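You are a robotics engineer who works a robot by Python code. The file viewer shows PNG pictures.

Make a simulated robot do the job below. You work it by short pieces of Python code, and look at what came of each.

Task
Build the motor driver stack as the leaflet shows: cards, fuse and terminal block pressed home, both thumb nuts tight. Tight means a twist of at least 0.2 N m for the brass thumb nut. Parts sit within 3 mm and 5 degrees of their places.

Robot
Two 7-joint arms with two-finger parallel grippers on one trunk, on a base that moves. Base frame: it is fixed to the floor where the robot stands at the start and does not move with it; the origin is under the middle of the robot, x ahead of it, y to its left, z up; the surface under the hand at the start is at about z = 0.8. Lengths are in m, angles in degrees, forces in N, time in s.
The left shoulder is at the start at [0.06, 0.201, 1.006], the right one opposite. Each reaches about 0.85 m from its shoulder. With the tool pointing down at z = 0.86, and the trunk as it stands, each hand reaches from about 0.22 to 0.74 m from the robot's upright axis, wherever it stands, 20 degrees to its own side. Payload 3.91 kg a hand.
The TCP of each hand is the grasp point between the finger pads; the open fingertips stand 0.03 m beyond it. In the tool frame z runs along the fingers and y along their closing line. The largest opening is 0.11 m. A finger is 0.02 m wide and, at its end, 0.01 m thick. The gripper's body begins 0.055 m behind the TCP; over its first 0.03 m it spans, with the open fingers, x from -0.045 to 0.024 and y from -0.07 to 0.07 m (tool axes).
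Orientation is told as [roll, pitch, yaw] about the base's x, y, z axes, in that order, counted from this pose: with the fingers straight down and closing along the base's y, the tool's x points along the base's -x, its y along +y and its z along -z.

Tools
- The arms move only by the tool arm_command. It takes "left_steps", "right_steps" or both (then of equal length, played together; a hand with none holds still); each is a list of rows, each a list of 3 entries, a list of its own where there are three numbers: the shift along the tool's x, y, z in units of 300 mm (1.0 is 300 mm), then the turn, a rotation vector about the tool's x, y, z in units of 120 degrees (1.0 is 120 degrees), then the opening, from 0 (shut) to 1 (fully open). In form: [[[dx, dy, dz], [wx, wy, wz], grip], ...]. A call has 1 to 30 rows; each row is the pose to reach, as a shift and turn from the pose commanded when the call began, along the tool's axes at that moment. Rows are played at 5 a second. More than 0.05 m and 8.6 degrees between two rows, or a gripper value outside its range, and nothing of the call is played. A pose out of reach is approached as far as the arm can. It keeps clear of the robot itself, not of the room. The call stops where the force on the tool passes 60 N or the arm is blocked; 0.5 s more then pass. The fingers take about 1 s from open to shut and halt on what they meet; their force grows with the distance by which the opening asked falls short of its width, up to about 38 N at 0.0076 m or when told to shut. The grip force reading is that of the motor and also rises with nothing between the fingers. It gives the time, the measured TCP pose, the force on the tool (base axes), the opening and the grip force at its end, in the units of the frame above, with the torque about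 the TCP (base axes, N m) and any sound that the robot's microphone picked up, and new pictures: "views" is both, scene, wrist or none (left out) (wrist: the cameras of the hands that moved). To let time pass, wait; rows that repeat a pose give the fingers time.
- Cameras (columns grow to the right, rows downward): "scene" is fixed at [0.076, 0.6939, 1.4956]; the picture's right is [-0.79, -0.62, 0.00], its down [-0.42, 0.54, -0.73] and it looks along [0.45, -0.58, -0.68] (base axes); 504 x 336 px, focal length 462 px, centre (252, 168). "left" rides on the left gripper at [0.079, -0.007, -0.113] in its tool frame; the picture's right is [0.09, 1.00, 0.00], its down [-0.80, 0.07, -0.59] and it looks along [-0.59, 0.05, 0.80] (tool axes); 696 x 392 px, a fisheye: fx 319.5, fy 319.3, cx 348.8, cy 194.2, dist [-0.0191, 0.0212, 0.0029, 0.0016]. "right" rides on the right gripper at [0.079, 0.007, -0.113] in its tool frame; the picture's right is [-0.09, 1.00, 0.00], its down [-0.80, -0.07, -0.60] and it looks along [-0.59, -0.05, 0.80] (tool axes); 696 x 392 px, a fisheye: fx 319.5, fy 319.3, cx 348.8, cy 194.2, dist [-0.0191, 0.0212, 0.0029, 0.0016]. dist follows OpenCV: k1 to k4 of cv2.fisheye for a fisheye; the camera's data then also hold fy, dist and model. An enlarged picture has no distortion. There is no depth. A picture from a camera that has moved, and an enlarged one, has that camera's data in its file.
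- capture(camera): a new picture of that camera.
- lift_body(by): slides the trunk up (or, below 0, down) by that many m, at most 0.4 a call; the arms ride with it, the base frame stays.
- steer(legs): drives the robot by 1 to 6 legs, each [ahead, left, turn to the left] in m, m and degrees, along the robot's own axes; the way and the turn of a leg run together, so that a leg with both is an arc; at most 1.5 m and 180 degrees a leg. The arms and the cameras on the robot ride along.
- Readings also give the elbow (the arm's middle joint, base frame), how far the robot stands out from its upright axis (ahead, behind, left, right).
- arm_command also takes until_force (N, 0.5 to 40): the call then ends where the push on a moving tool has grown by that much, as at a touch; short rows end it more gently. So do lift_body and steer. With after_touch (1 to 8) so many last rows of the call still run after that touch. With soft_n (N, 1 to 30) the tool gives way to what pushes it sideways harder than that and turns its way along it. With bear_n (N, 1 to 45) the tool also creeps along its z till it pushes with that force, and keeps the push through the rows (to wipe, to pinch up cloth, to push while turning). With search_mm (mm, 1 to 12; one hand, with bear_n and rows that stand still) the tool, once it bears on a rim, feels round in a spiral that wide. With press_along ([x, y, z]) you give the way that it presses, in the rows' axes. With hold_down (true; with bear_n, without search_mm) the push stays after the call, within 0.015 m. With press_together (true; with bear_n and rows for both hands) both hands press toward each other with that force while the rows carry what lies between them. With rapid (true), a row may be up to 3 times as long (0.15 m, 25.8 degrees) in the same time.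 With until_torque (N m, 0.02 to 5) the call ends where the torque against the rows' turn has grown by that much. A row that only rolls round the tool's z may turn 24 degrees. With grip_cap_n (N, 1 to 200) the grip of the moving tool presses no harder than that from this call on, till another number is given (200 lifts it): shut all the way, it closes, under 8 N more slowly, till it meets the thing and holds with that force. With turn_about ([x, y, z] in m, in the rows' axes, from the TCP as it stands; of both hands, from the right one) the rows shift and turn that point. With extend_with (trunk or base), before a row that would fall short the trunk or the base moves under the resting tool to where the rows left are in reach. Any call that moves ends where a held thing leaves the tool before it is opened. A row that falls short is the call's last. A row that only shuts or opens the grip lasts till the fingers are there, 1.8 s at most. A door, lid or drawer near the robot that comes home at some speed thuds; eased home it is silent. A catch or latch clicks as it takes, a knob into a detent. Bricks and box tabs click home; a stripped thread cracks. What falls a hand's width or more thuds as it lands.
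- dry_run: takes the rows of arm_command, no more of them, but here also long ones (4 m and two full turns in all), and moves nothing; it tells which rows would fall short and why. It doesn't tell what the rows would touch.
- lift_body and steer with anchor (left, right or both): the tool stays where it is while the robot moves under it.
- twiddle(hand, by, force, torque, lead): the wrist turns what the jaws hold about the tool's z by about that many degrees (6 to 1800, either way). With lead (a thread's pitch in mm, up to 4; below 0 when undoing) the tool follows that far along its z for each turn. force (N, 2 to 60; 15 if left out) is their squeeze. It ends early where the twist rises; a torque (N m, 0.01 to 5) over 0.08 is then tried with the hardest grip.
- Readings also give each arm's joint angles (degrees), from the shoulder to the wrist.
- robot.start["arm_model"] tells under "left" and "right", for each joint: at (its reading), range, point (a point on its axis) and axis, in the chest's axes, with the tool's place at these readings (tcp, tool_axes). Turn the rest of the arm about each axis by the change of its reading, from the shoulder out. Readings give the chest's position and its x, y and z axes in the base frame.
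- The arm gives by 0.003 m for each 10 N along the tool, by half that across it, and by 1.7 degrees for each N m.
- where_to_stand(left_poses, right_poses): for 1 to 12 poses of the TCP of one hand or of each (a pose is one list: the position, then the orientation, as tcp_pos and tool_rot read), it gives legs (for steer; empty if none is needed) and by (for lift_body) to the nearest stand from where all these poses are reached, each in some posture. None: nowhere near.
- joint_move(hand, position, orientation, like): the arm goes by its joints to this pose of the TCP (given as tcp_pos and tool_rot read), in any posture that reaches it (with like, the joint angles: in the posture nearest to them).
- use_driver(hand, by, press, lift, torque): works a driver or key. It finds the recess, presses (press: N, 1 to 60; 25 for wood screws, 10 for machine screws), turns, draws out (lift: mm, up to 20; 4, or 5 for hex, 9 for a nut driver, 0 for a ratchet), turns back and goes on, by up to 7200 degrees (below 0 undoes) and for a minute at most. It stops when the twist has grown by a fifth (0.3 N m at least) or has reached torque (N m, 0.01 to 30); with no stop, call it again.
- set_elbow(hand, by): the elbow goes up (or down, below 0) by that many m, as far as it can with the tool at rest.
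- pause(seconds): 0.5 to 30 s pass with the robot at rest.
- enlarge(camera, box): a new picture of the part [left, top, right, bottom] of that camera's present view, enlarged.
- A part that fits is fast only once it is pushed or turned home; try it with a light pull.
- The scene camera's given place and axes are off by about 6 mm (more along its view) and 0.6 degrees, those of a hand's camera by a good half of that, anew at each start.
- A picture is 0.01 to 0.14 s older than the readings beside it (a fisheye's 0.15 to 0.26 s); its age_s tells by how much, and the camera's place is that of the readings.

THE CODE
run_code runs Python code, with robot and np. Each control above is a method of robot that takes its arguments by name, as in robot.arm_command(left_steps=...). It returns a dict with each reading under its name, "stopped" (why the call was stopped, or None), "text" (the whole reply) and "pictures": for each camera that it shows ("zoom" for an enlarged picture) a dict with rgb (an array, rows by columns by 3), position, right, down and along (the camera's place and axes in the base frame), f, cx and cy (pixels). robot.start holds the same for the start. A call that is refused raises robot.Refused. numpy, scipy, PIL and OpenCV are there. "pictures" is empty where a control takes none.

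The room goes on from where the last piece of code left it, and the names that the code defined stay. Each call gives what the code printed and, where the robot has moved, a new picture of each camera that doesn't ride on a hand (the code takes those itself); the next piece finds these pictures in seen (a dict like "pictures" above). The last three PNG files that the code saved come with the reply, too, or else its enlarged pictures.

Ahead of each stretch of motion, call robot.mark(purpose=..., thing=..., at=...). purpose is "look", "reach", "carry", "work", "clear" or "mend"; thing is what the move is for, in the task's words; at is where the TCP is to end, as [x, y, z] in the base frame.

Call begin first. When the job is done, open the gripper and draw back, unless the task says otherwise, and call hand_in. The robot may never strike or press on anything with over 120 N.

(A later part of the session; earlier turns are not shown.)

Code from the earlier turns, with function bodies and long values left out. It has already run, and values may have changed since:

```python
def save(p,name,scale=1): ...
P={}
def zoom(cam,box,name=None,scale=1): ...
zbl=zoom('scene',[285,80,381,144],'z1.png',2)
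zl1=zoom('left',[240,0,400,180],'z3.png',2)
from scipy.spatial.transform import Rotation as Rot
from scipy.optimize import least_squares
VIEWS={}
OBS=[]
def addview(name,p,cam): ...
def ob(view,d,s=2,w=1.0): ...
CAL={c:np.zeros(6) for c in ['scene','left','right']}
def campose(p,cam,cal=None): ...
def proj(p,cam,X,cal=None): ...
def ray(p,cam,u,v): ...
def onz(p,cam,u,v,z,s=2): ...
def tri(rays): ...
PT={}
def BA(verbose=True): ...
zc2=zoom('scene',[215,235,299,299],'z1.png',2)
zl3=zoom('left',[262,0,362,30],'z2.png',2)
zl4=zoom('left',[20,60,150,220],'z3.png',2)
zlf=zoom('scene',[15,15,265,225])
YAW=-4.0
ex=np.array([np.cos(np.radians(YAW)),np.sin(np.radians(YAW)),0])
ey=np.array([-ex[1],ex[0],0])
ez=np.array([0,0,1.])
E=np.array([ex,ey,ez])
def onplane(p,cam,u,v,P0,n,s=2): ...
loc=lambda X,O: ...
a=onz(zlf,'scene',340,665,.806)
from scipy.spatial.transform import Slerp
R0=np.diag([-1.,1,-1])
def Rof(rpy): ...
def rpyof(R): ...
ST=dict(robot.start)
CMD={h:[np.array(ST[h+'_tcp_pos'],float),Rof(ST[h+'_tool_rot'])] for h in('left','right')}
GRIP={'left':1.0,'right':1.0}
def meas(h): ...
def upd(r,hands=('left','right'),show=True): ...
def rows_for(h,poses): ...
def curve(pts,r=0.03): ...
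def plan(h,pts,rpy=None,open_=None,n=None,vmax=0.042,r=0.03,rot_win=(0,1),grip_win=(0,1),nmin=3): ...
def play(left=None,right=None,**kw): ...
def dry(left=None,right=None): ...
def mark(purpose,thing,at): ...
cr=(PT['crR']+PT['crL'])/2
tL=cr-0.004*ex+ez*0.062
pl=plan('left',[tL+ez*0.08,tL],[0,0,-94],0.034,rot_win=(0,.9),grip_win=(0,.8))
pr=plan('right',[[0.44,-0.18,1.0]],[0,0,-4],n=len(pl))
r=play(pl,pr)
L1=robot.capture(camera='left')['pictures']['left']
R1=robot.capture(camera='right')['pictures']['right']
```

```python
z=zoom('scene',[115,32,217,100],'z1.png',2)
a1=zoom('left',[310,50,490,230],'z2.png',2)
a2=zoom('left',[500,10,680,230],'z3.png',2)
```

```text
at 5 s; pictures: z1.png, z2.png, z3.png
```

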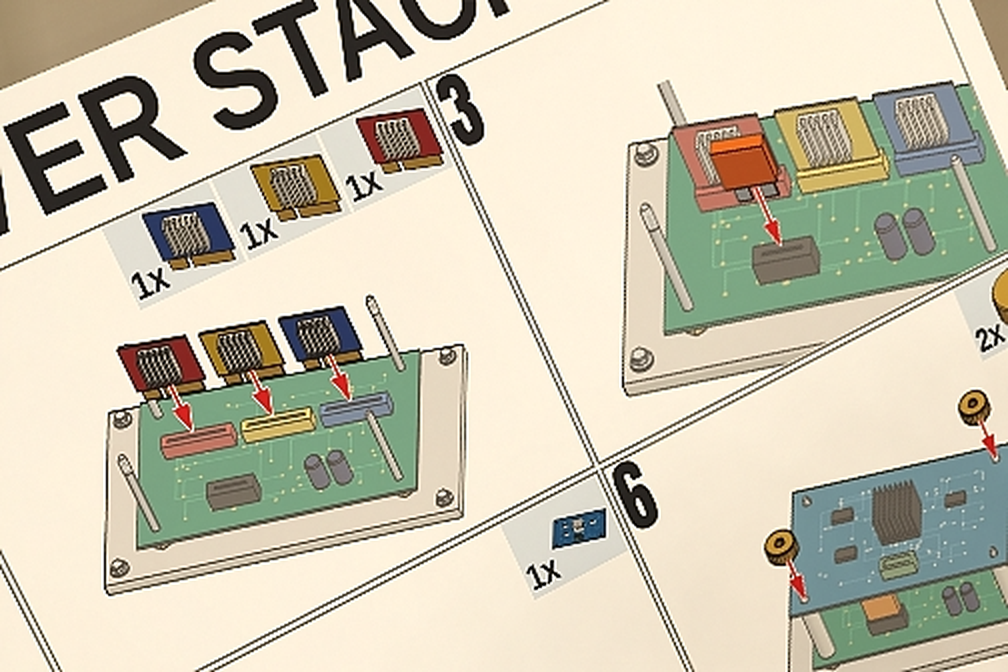

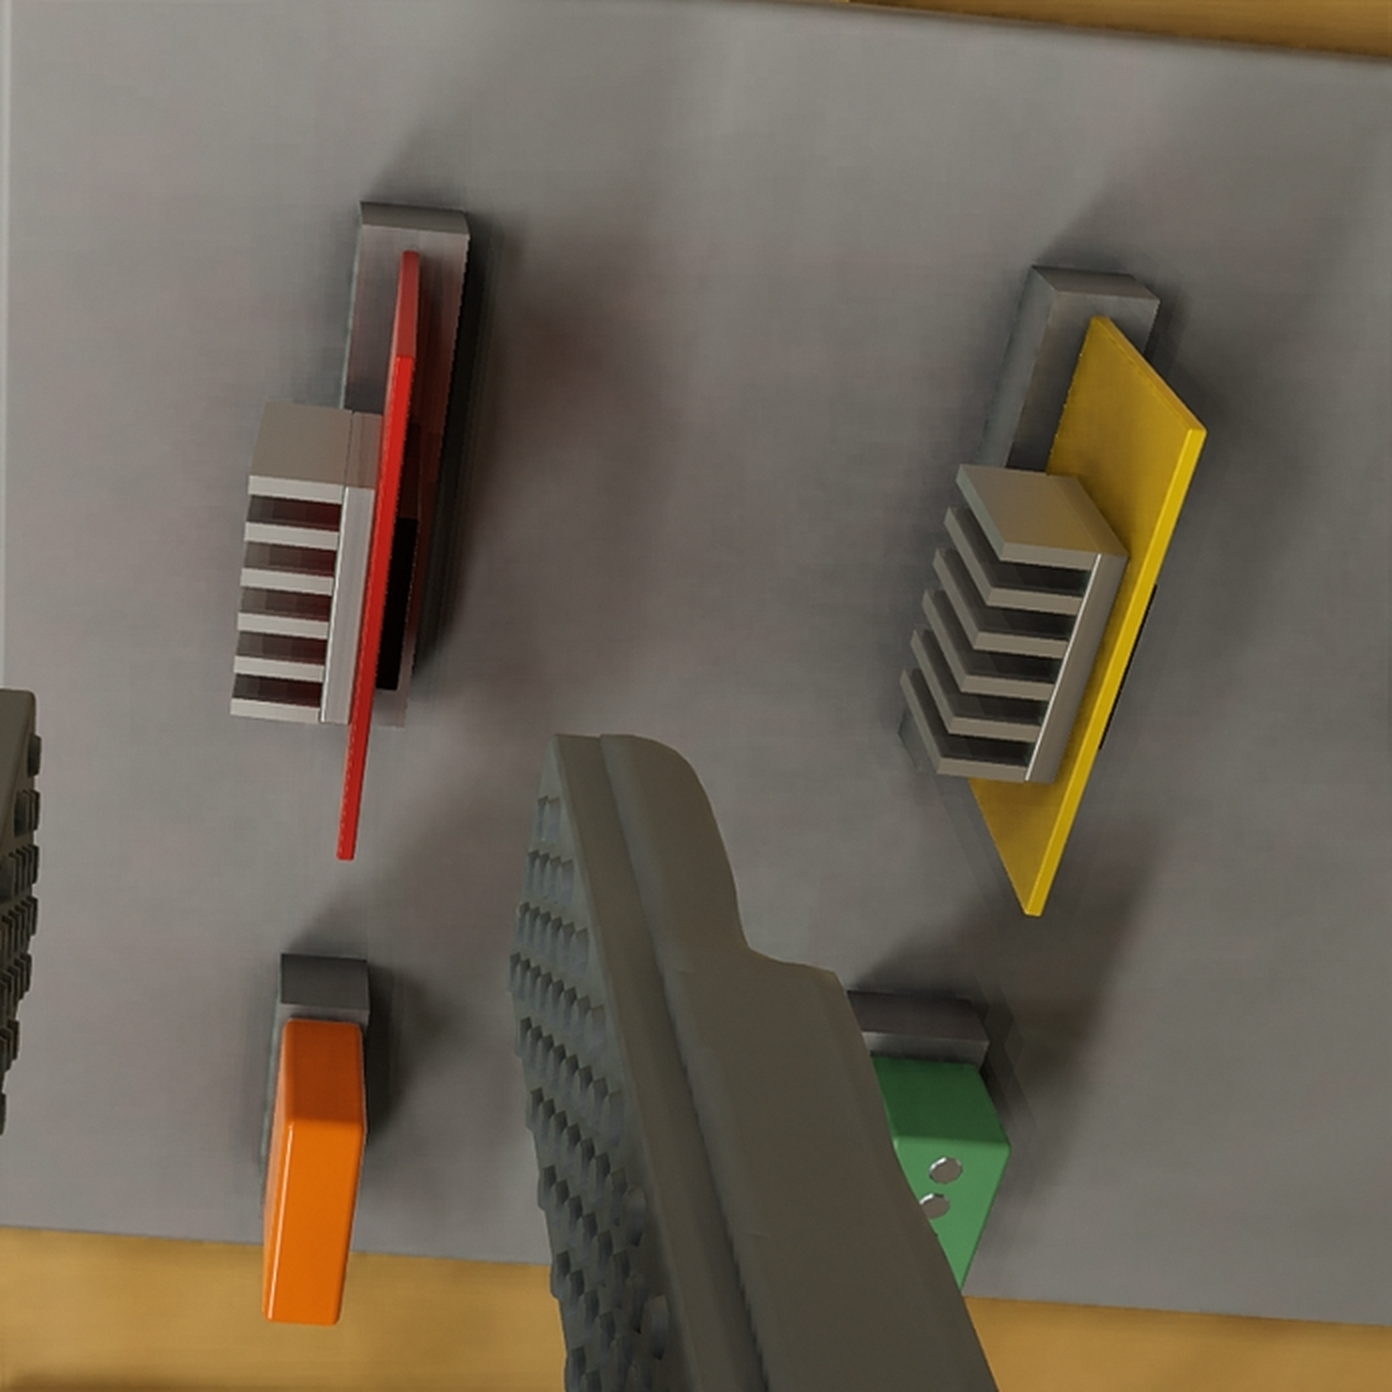

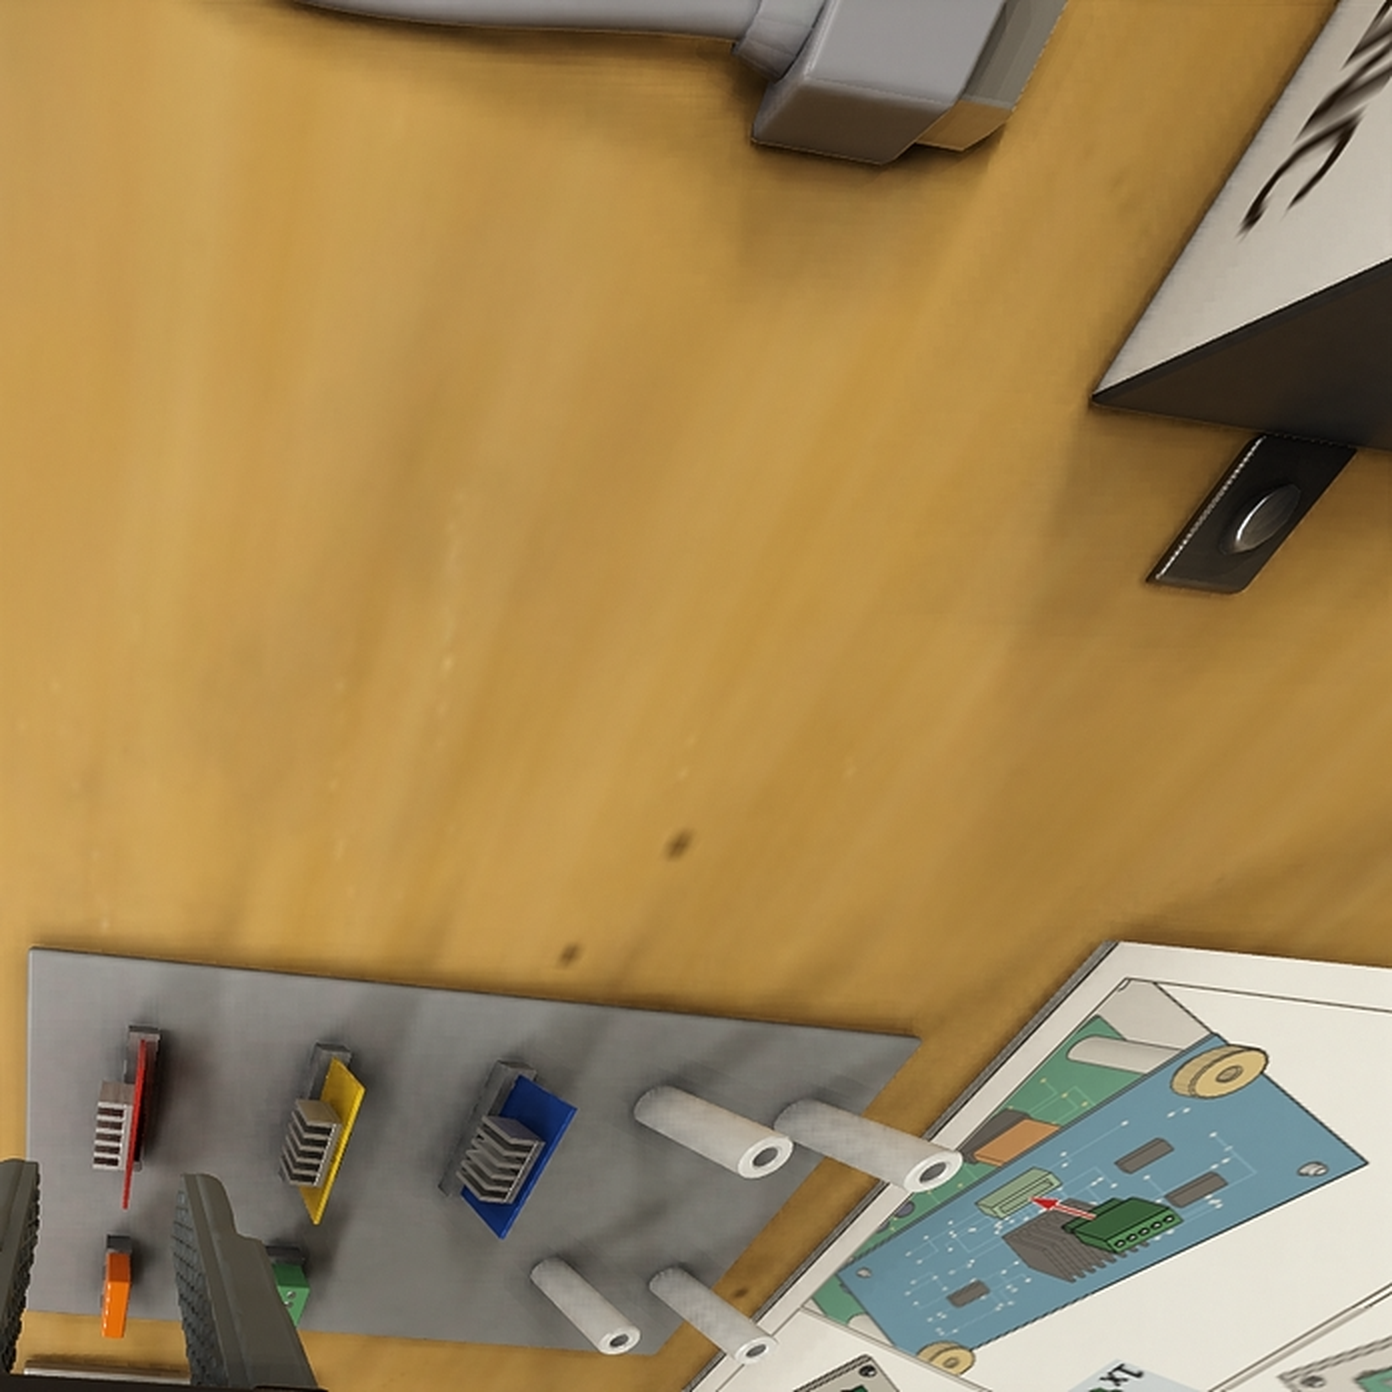

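```python
b1=zoom('right',[240,55,470,190],'z1.png',2)
b2=zoom('right',[500,0,660,115],'z2.png',2)
```

```text
at 5 s; pictures: z1.png, z2.png
```

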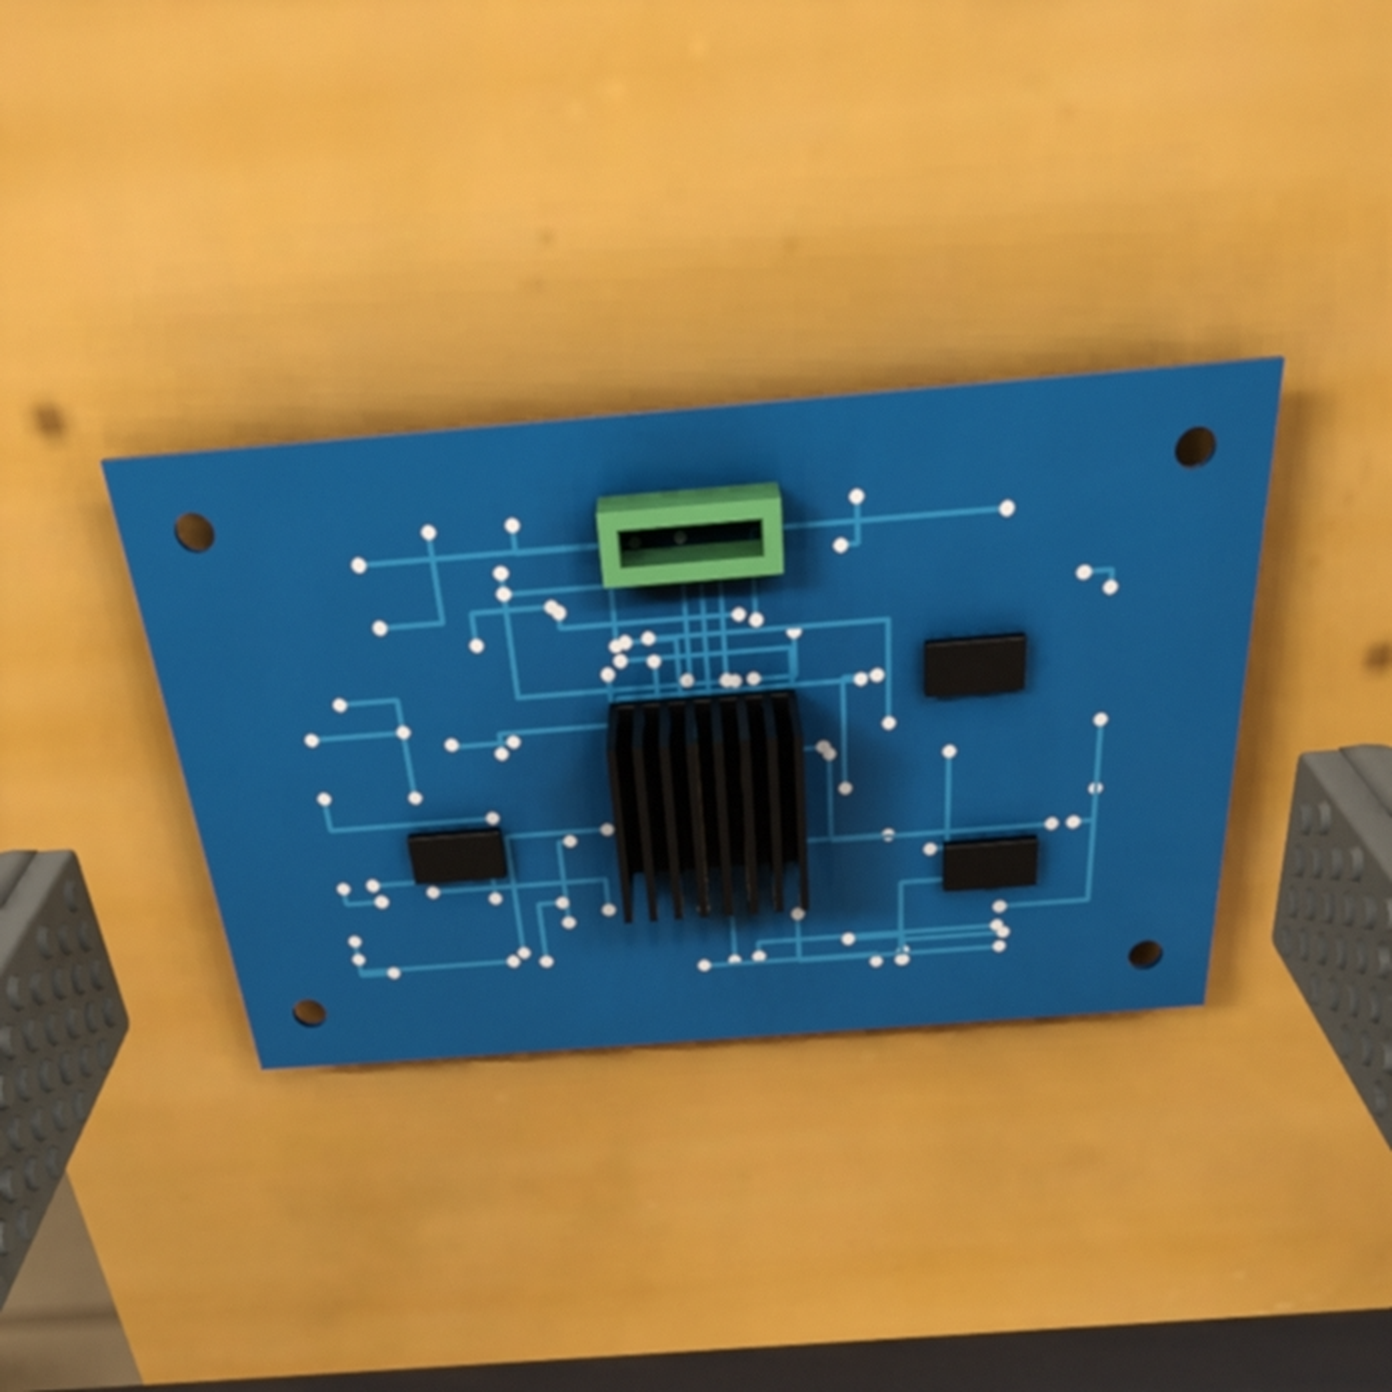

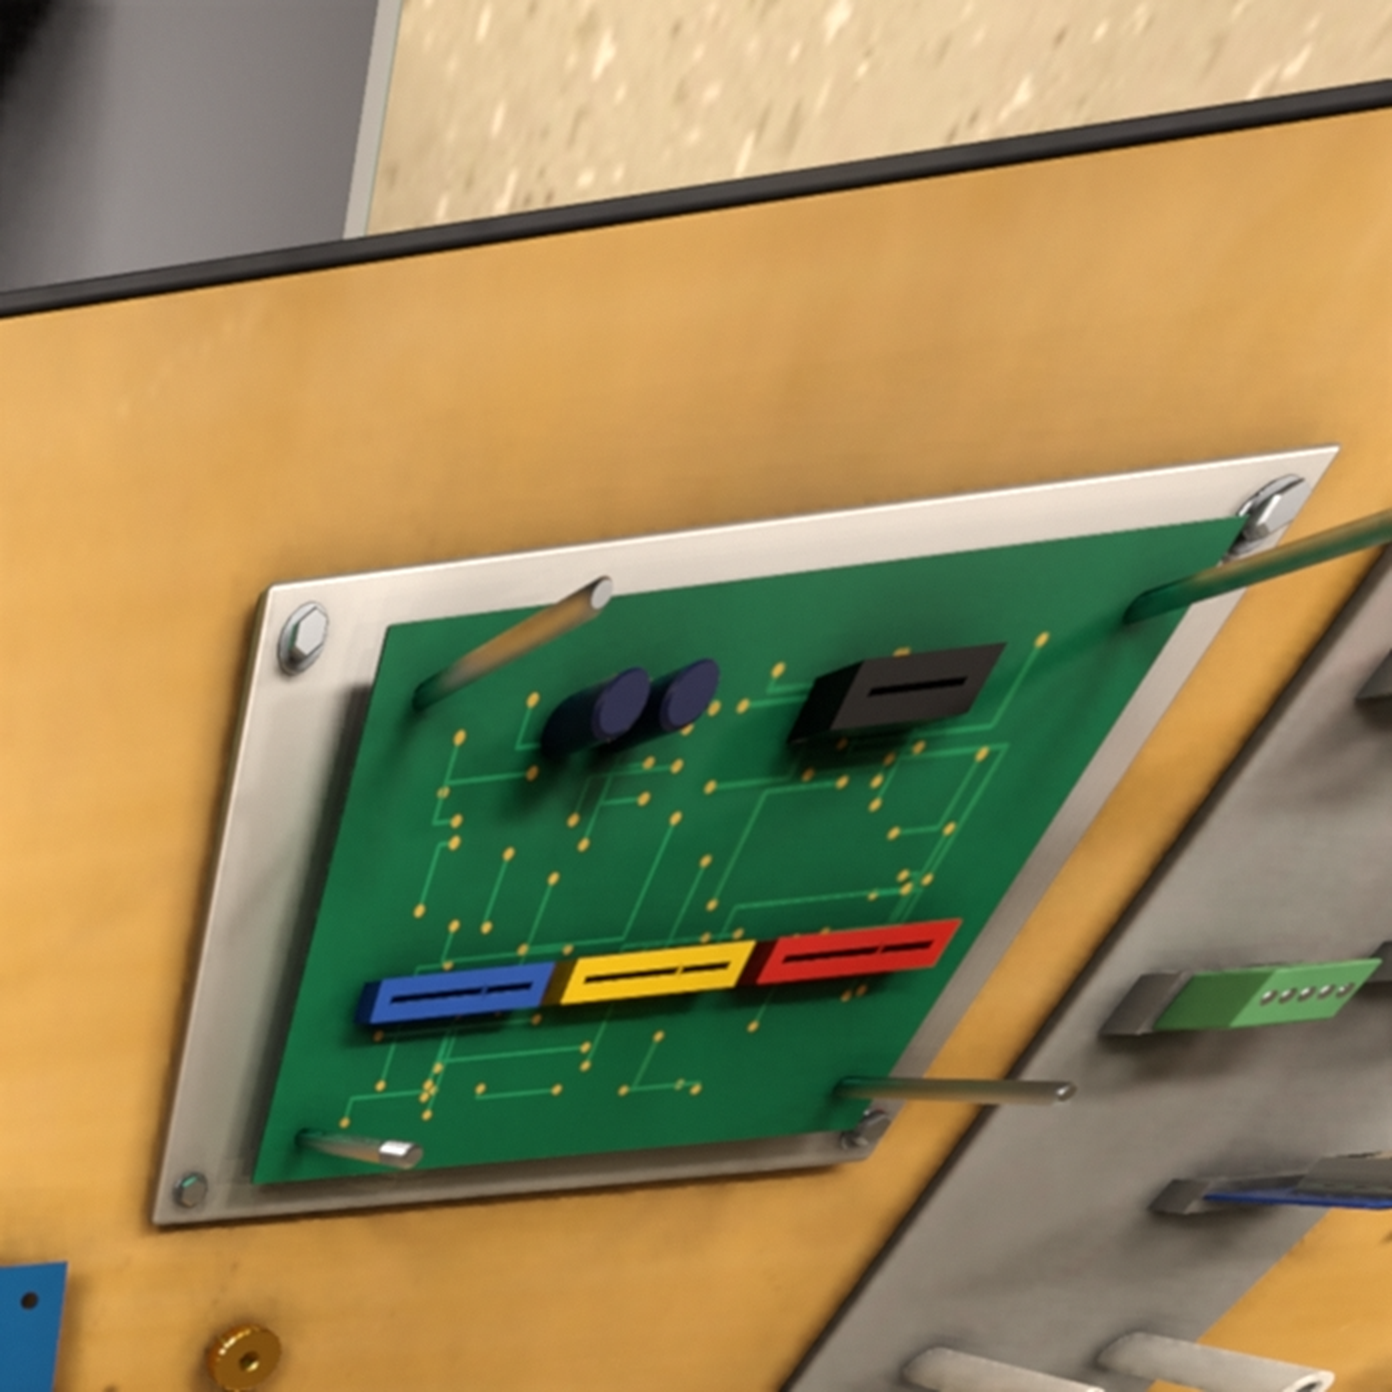

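```python
for n,c in [('a1','left'),('a2','left'),('b1','right'),('b2','right')]: addview(n,globals()[n],c)
ob('a1',dict(crL=(405,358),crR=(345,858),cyL=(1197,431),cyR=(1033,913),t5=(946,1170)))
ob('a2',dict(s2=(765,1156),s4=(933,1171),s1=(619,1339),s3=(755,1350),k1=(570,954),k2=(679,845),cbL=(574,1106),cbR=(502,1237)))
ob('b1',dict(hNR=(194,532),hNL=(1195,446),hFL=(1145,954),hFR=(309,1012),k4=(48,420),k3=(1381,657)))
ob('b2',dict(g1=(345,1122),g2=(381,1086),g3=(427,1115),g4=(480,1089),g5=(557,1090),g6=(585,1048),g7=(585,1066),g8=(659,1037),g9=(624,1090),g10=(696,1089),g11=(753,1027),g12=(419,911),g13=(460,738),g14=(675,818),g15=(706,861),g16=(712,905),g17=(710,787),g18=(894,833),g19=(508,854),g20=(486,927),pNR=(602,593),pFR=(413,1156),pFL=(1066,1092),nut1=(249,1361),hNL=(29,1300),t1=(1268,997),t5=(1345,990),sbR=(391,999),sbL=(532,986),syR=(585,980),syL=(729,965),srR=(784,958),srL=(935,944),sfR=(871,692),sfL=(967,681)))
BP={1:((359,565),(274,589),(809,288),(375,356)),2:((1007,508),(740,581),(546,498),(770,418)),3:((1100,719),(827,735),(358,463),(896,557)),4:((311,740),(243,713),(732,212),(395,457)),5:((949,751),(719,751),(414,403),(812,555)),6:((704,965),(551,902),(388,246),(725,657)),7:((856,496),(631,565),(624,456),(674,389)),8:((324,799),(254,757),(692,194),(420,496))}
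for i,(a,b,c,d) in BP.items():
    ob('b1',{f'u{i}':a});ob('zr2',{f'u{i}':b});ob('zbl',{f'u{i}':c});ob('zl4',{f'u{i}':d})
from scipy.sparse import lil_matrix
def stopkey(v): return (VIEWS[v]['cam'],)+tuple(np.round(VIEWS[v]['p']['position'],4))
STOPERR={}
def BA(show=(),sp=0.0002,sr=0.0005):
    cnt={}
    for o in OBS: cnt.setdefault(o[1],set()).add(stopkey(o[0]))
    names=sorted(n for n in cnt if len(cnt[n])>1)
    X0=np.array([PT[n] if n in PT else tri([ray(VIEWS[o[0]]['p'],VIEWS[o[0]]['cam'],o[2],o[3]) for o in OBS if o[1]==n]) for n in names])
    idx={n:i for i,n in enumerate(names)}; cams=['scene','left','right']
    byv={v:[o for o in OBS if o[0]==v and o[1] in idx] for v in VIEWS}
    byv={v:(np.array([idx[o[1]] for o in os_]),np.array([o[2:4] for o in os_]),np.array([[o[4]] for o in os_])) for v,os_ in byv.items() if os_}
    stops=sorted({stopkey(v) for v in byv if VIEWS[v]['cam']!='scene'}); ns=len(stops); o0=19+6*ns
    gi=[i for n,i in idx.items() if n[0]=='g']
    def res(x):
        X=x[o0:].reshape(-1,3); out=[]
        for v,(ii,uv0,w) in byv.items():
            cam=VIEWS[v]['cam']; k=cams.index(cam); cal=x[6*k:6*k+6]
            if cam!='scene': j=stops.index(stopkey(v)); cal=cal+x[19+6*j:25+6*j]
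            out.append(((proj(VIEWS[v]['p'],cam,X[ii],cal)-uv0)*w/0.4).ravel())
        out.append(x[:6]/np.array([.004]*2+[.006]+[.007]*3))
        for k in (1,2): out.append(x[6*k:6*k+6]/np.array([.002]*2+[.003]+[.004]*3))
        out.append((x[19:o0].reshape(-1,6)/np.array([sp]*3+[sr]*3)).ravel())
        out.append((X[gi,2]-x[18])/0.00003)
        return np.concatenate(out)
    x0=np.concatenate([CAL[c] for c in cams]+[[X0[gi,2].mean()]]+[STOPERR.get(s,np.zeros(6)) for s in stops]+[X0.ravel()])
    s=least_squares(res,x0,x_scale=1e-3,loss='soft_l1',f_scale=2,max_nfev=25)
    for k,c in enumerate(cams): CAL[c]=s.x[6*k:6*k+6]
    for j,k in enumerate(stops): STOPERR[k]=s.x[19+6*j:25+6*j]
    for n,i in idx.items(): PT[n]=s.x[o0:].reshape(-1,3)[i]
    cov=np.linalg.inv(s.jac.T@s.jac); sd=np.sqrt(np.diag(cov))
    print('rms',np.sqrt(np.mean(s.fun**2)))
    for k,c in enumerate(cams): print(c,np.round(CAL[c][:3]*1000,2),np.round(np.degrees(CAL[c][3:]),3),'sd',np.round(sd[6*k:6*k+3]*1000,2))
    for k in stops: print(' stop',k[0],np.round(k[1:],3),np.round(STOPERR[k][:3]*1000,2),np.round(np.degrees(STOPERR[k][3:]),3))
    for n in (names if show=='all' else show):
        if show=='all' and n[0] in 'gu' and n not in('g1','u1'): continue
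        e=[float(np.round(np.linalg.norm(proj(VIEWS[o[0]]['p'],VIEWS[o[0]]['cam'],PT[n],CAL[VIEWS[o[0]]['cam']]+STOPERR.get(stopkey(o[0]),0))[0]-o[2:4]),1)) for o in OBS if o[1]==n]
        print(n,np.round(PT[n]*1000,1),e)
BA('all')
```

```text
rms 0.7437735717137215
scene [-3.61 -0.84 -0.02] [ 0.066  0.327 -0.178] sd [0.97 1.51 1.48]
left [-0.04  0.01  5.55] [-0.002 -0.445  0.144] sd [0.29 1.13 1.57]
right [ 0.08  0.28 -3.6 ] [ 0.016 -0.151  0.046] sd [0.73 1.33 1.75]
 stop left [0.336 0.362 1.279] [ 0.01 -0.11  0.14] [ 0.008  0.005 -0.047]
 stop left [0.342 0.428 1.031] [-0.01  0.11 -0.12] [-0.008 -0.01   0.051]
 stop right [ 0.294 -0.05   1.284] [-0.28  0.29 -0.52] [-0.006  0.023  0.038]
 stop right [ 0.36  -0.169  1.115] [ 0.28 -0.29  0.47] [ 0.006 -0.026 -0.037]
cbL [480.3 362.1 851.6] [0.4, 0.3, 0.7, 0.9]
cbR [477.1 316.8 851.5] [0.7, 0.1, 1.1, 0.2]
crL [351.3 371.9 851.8] [0.3, 0.8, 0.7, 0.7, 1.1, 0.3]
crR [347.8 326.4 851.7] [0.2, 0.7, 0.4, 0.6, 0.1, 0.2]
cyL [415.8 367.  852. ] [0.7, 0.3, 0.2, 0.5, 0.8, 0.4]
cyR [412.4 321.5 851.7] [0.3, 0.1, 0.4, 0.4, 0.5, 0.2]
fFL [351.1 288.9 840.7] [0.7, 0.6]
fFR [349.2 260.1 841.1] [0.8, 0.7]
fNL [343. 289. 841.] [0.8, 0.6]
fNR [341.  260.3 841.6] [2.2, 1.2]
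g1 [406.5   7.9 824.3] [0.2, 0.2, 0.2, 0.2]
hFL [ 546.3 -100.3  820.1] [0.3, 0.2, 0.3, 0.1, 0.1]
hFR [ 533.6 -269.4  819.8] [0.1, 0.2, 0.1]
hNL [448.8 -92.9 820.1] [0.2, 0.4, 0.1, 0.2, 0.2, 0.1]
hNR [ 436.2 -262.   819.9] [0.2, 0.2, 0.0, 0.0]
hsL [338.8 361.  848.3] [0.1, 0.3]
hsR [337.2 339.  846.3] [0.3, 1.0]
k1 [492.  396.2 804.2] [0.5, 0.5, 0.4, 0.2]
k2 [511.  425.3 804.1] [0.2, 0.5, 0.2, 0.2]
k3 [497.7 -53.4 804.3] [0.1, 0.7, 0.2, 0.1, 0.4, 0.1, 0.2]
k4 [ 417.8 -286.   804.1] [0.4, 1.3, 0.5, 0.2]
nut1 [487.6  -3.9 817. ] [0.6, 0.3, 0.8, 0.4, 0.1, 0.4]
nut2 [ 771.3 -232.   820.2] [0.0, 0.1]
pFL [421.2 164.1 876.5] [1.0, 0.7, 0.6, 0.3]
pFR [408.4  -4.7 879.7] [0.6, 0.5, 1.1, 0.6]
pNL [323.9 171.2 879.3] [0.4, 0.8, 1.2]
pNR [311.1   2.9 876.6] [0.2, 0.2, 0.3]
s1 [535.5 275.  856.4] [0.2, 0.1, 1.2, 0.7]
s2 [541.2 349.6 856.2] [0.3, 0.1, 0.3, 0.3]
s3 [590.1 271.  856.5] [0.3, 0.4, 0.5, 0.6]
s4 [595.6 345.4 856.6] [0.2, 0.3, 0.2, 0.4]
sbL [377.7  47.7 833.1] [0.2, 0.5, 0.4, 0.3]
sbR [374.6   7.7 833.2] [0.2, 0.4, 0.1, 0.4]
sfL [331.8 127.  835.2] [0.3, 0.3, 0.1, 0.4]
sfR [330.1 105.1 835.2] [0.1, 0.5, 0.5, 0.1]
srL [385.7 156.9 833.4] [0.3, 0.2, 0.6, 0.7]
srR [382.8 116.8 833.4] [0.1, 0.3, 0.2, 0.4]
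syL [381.8 102.1 833.2] [0.2, 0.4, 0.4, 0.2]
syR [378.8  62.3 833.3] [0.3, 0.1, 0.1, 0.2]
t1 [414.6 259.1 836. ] [0.3, 0.1, 0.7, 0.3, 0.4]
t5 [416.2 279.3 836.1] [0.4, 0.5, 0.7, 0.2, 0.3, 0.2]
u1 [ 446.  -235.3  820.4] [0.1, 0.2, 0.1, 0.2]
at 5 s; pictures: none, as the robot has not moved
```

```python
def totool(h,X):
    p,R=meas(h); return np.round(R.T@(X-p)*1000,2)
p,R=meas('left')
for uv in [(33,692),(555,735)]:
    print(totool('left',onplane(a1,'left',*uv,p+R[:,2]*0.03,R[:,2])))
p0=np.array(robot.start['left_tcp_pos']);R_=Rof(robot.start['left_tool_rot'])
for pic,uv in [(zl1,(157,1028)),(P['left'],(921,289))]:
    X=onplane(pic,'left',*uv,p0+R_[:,2]*0.03,R_[:,2]); print(np.round(R_.T@(X-p0)*1000,2))
for uv in [(405,358),(345,858)]: print('card',totool('left',onz(a1,'left',*uv,.8517)))
for uv in [(249,477),(231,714),(417,520),(396,690)]: print('hs/chip',totool('left',onz(a1,'left',*uv,.8517-.005)))
```

```text
[  7.45 -18.98  30.  ]
[ 7.36 17.93 30.  ]
[ 10.   -56.99  30.  ]
[ 9.59 56.23 30.  ]
card [22.16  6.89 65.1 ]
card [-23.3    6.71  65.1 ]
hs/chip [ 9.71 -4.73 70.1 ]
hs/chip [-12.2   -4.73  70.1 ]
hs/chip [ 7.22  9.89 70.1 ]
hs/chip [-8.57  9.91 70.1 ]
at 5 s; pictures: none, as the robot has not moved
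```

```python
r=robot.capture(camera='left'); print(r['text']); print(r.keys())
for pp in (L1,a1,a2,r['pictures']['left'],P['left']): print(pp['position'],pp['right'],pp['down'],pp['along'])
r=robot.capture(camera='right'); 
for pp in (R1,b1,b2,r['pictures']['right']): print(pp['position'],pp['right'],pp['down'],pp['along'])
```

```text
taken
dict_keys(['stopped', 'text', 'taken', 'pictures'])
[0.3419 0.4275 1.0306] [ 0.9998  0.0194 -0.0009] [ 0.0161 -0.8039  0.5946] [ 0.0108 -0.5945 -0.804 ]
[0.3419 0.4275 1.0306] [ 0.9998  0.0194 -0.0009] [ 0.0161 -0.8039  0.5946] [ 0.0108 -0.5945 -0.804 ]
[0.3419 0.4275 1.0306] [ 0.9998  0.0194 -0.0009] [ 0.0161 -0.8039  0.5946] [ 0.0108 -0.5945 -0.804 ]
[0.3419 0.4275 1.0306] [ 0.9998  0.0194 -0.0009] [ 0.0161 -0.8039  0.5946] [ 0.0108 -0.5945 -0.804 ]
[0.3365 0.3624 1.279 ] [-0.0886  0.9961  0.0013] [0.8016 0.0705 0.5937] [ 0.5913  0.0536 -0.8047]
[ 0.3602 -0.1692  1.1149] [ 0.1565  0.9876 -0.0007] [ 0.7956 -0.1256  0.5928] [ 0.5854 -0.0933 -0.8053]
[ 0.3602 -0.1692  1.1149] [ 0.1565  0.9876 -0.0007] [ 0.7956 -0.1256  0.5928] [ 0.5854 -0.0933 -0.8053]
[ 0.3602 -0.1692  1.1149] [ 0.1565  0.9876 -0.0007] [ 0.7956 -0.1256  0.5928] [ 0.5854 -0.0933 -0.8053]
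[ 0.3602 -0.1692  1.1149] [ 0.1565  0.9876 -0.0007] [ 0.7956 -0.1256  0.5928] [ 0.5854 -0.0933 -0.8053]
at 5 s; pictures: none, as the robot has not moved
```

```python
print(ST['text'])
r=robot.pause(seconds=0.5); print(r['text']); upd(r,show=False)
for c in('left','right'):
    pp=robot.capture(camera=c)['pictures'][c]; print(pp['position'],pp['right'],pp['down'],pp['along'],totool(c,pp['position']))
```

```text
t: 5.0
left_tcp_pos: [0.3428, 0.3503, 0.9168]
left_tool_rot: [0.0, 0.0, -94.1]
left_contact_force: [-0.5, -0.2, -0.8]
left_wrist_torque: [-0.01, -0.04, 0.02]
left_opening: 0.0339
left_finger_force: 0.1
left_joint angles: [13.7, 6.9, -6.1, 117.3, -23.6, 51.2, -99.5]
left_elbow: [0.0965, 0.3272, 1.3174]
right_tcp_pos: [0.438, -0.1799, 0.9997]
right_tool_rot: [-0.1, 0.2, -4.0]
right_contact_force: [-0.2, -0.1, -0.1]
right_wrist_torque: [0.0, -0.01, -0.03]
right_opening: 0.1099
right_finger_force: 0.1
right_joint angles: [-14.9, 18.7, -2.1, 97.8, -20.2, 69.4, 25.0]
right_elbow: [0.1641, -0.2836, 1.3143]
left joints allow a turn about the tool's z of: [70.0, -280.0]
right joints allow a turn about the tool's z of: [220.0, -210.0]
trunk travel left (down, up): [-0.45, 0.14]
robot x, y, heading: [0.001, 0.0006, 0.2]
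stands out: [0.487, 0.287, 0.452, 0.352]
chest position: [0.0008, 0.001, 1.006]
chest axes: [[1.0, 0.0, -0.0014], [0.0, 1.0, -0.0003], [0.0014, 0.0003, 1.0]]
t: 5.6
left_tcp_pos: [0.3436, 0.3506, 0.9164]
left_tool_rot: [0.0, 0.0, -94.1]
left_contact_force: [0.4, -0.1, 0.2]
left_mean force: [-0.05, 0.08, 0.11]
left_wrist_torque: [0.0, 0.01, -0.01]
left_opening: 0.0339
left_finger_force: 0.0
left_joint angles: [13.8, 6.8, -6.1, 117.4, -23.5, 51.2, -99.7]
left_elbow: [0.0965, 0.3221, 1.3176]
right_tcp_pos: [0.4381, -0.1799, 0.9997]
right_tool_rot: [-0.1, 0.2, -4.0]
right_contact_force: [0.9, 0.9, 0.0]
right_mean force: [0.14, -0.34, 0.33]
right_wrist_torque: [0.03, -0.02, 0.02]
right_opening: 0.1099
right_finger_force: 0.1
right_joint angles: [-14.9, 18.7, -2.1, 97.7, -20.2, 69.5, 25.0]
right_elbow: [0.1641, -0.2836, 1.3143]
trunk travel left (down, up): [-0.45, 0.14]
robot x, y, heading: [0.001, 0.0006, 0.2]
stands out: [0.488, 0.287, 0.453, 0.352]
chest position: [0.0008, 0.0011, 1.006]
chest axes: [[1.0, 0.0, -0.0014], [0.0, 1.0, -0.0003], [0.0014, 0.0003, 1.0]]
[0.3402 0.4283 1.03  ] [0.9998 0.0189 0.0004] [ 0.015  -0.8039  0.5945] [ 0.0115 -0.5943 -0.8041] [  77.26   -8.95 -113.6 ]
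[ 0.3603 -0.1692  1.1149] [ 0.1565  0.9876 -0.0007] [ 0.7956 -0.1256  0.5927] [ 0.5853 -0.0933 -0.8054] [  78.76    5.05 -114.93]
at 6 s; pictures: scene
```

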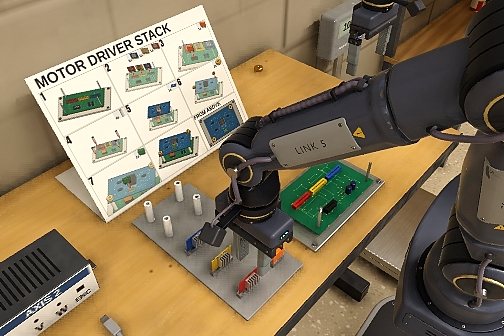

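```python
a3=zoom('left',[290,60,410,200],'z1.png',2)
b3=zoom('right',[200,110,520,230],'z2.png',2)
```

```text
at 6 s; pictures: z1.png, z2.png
```

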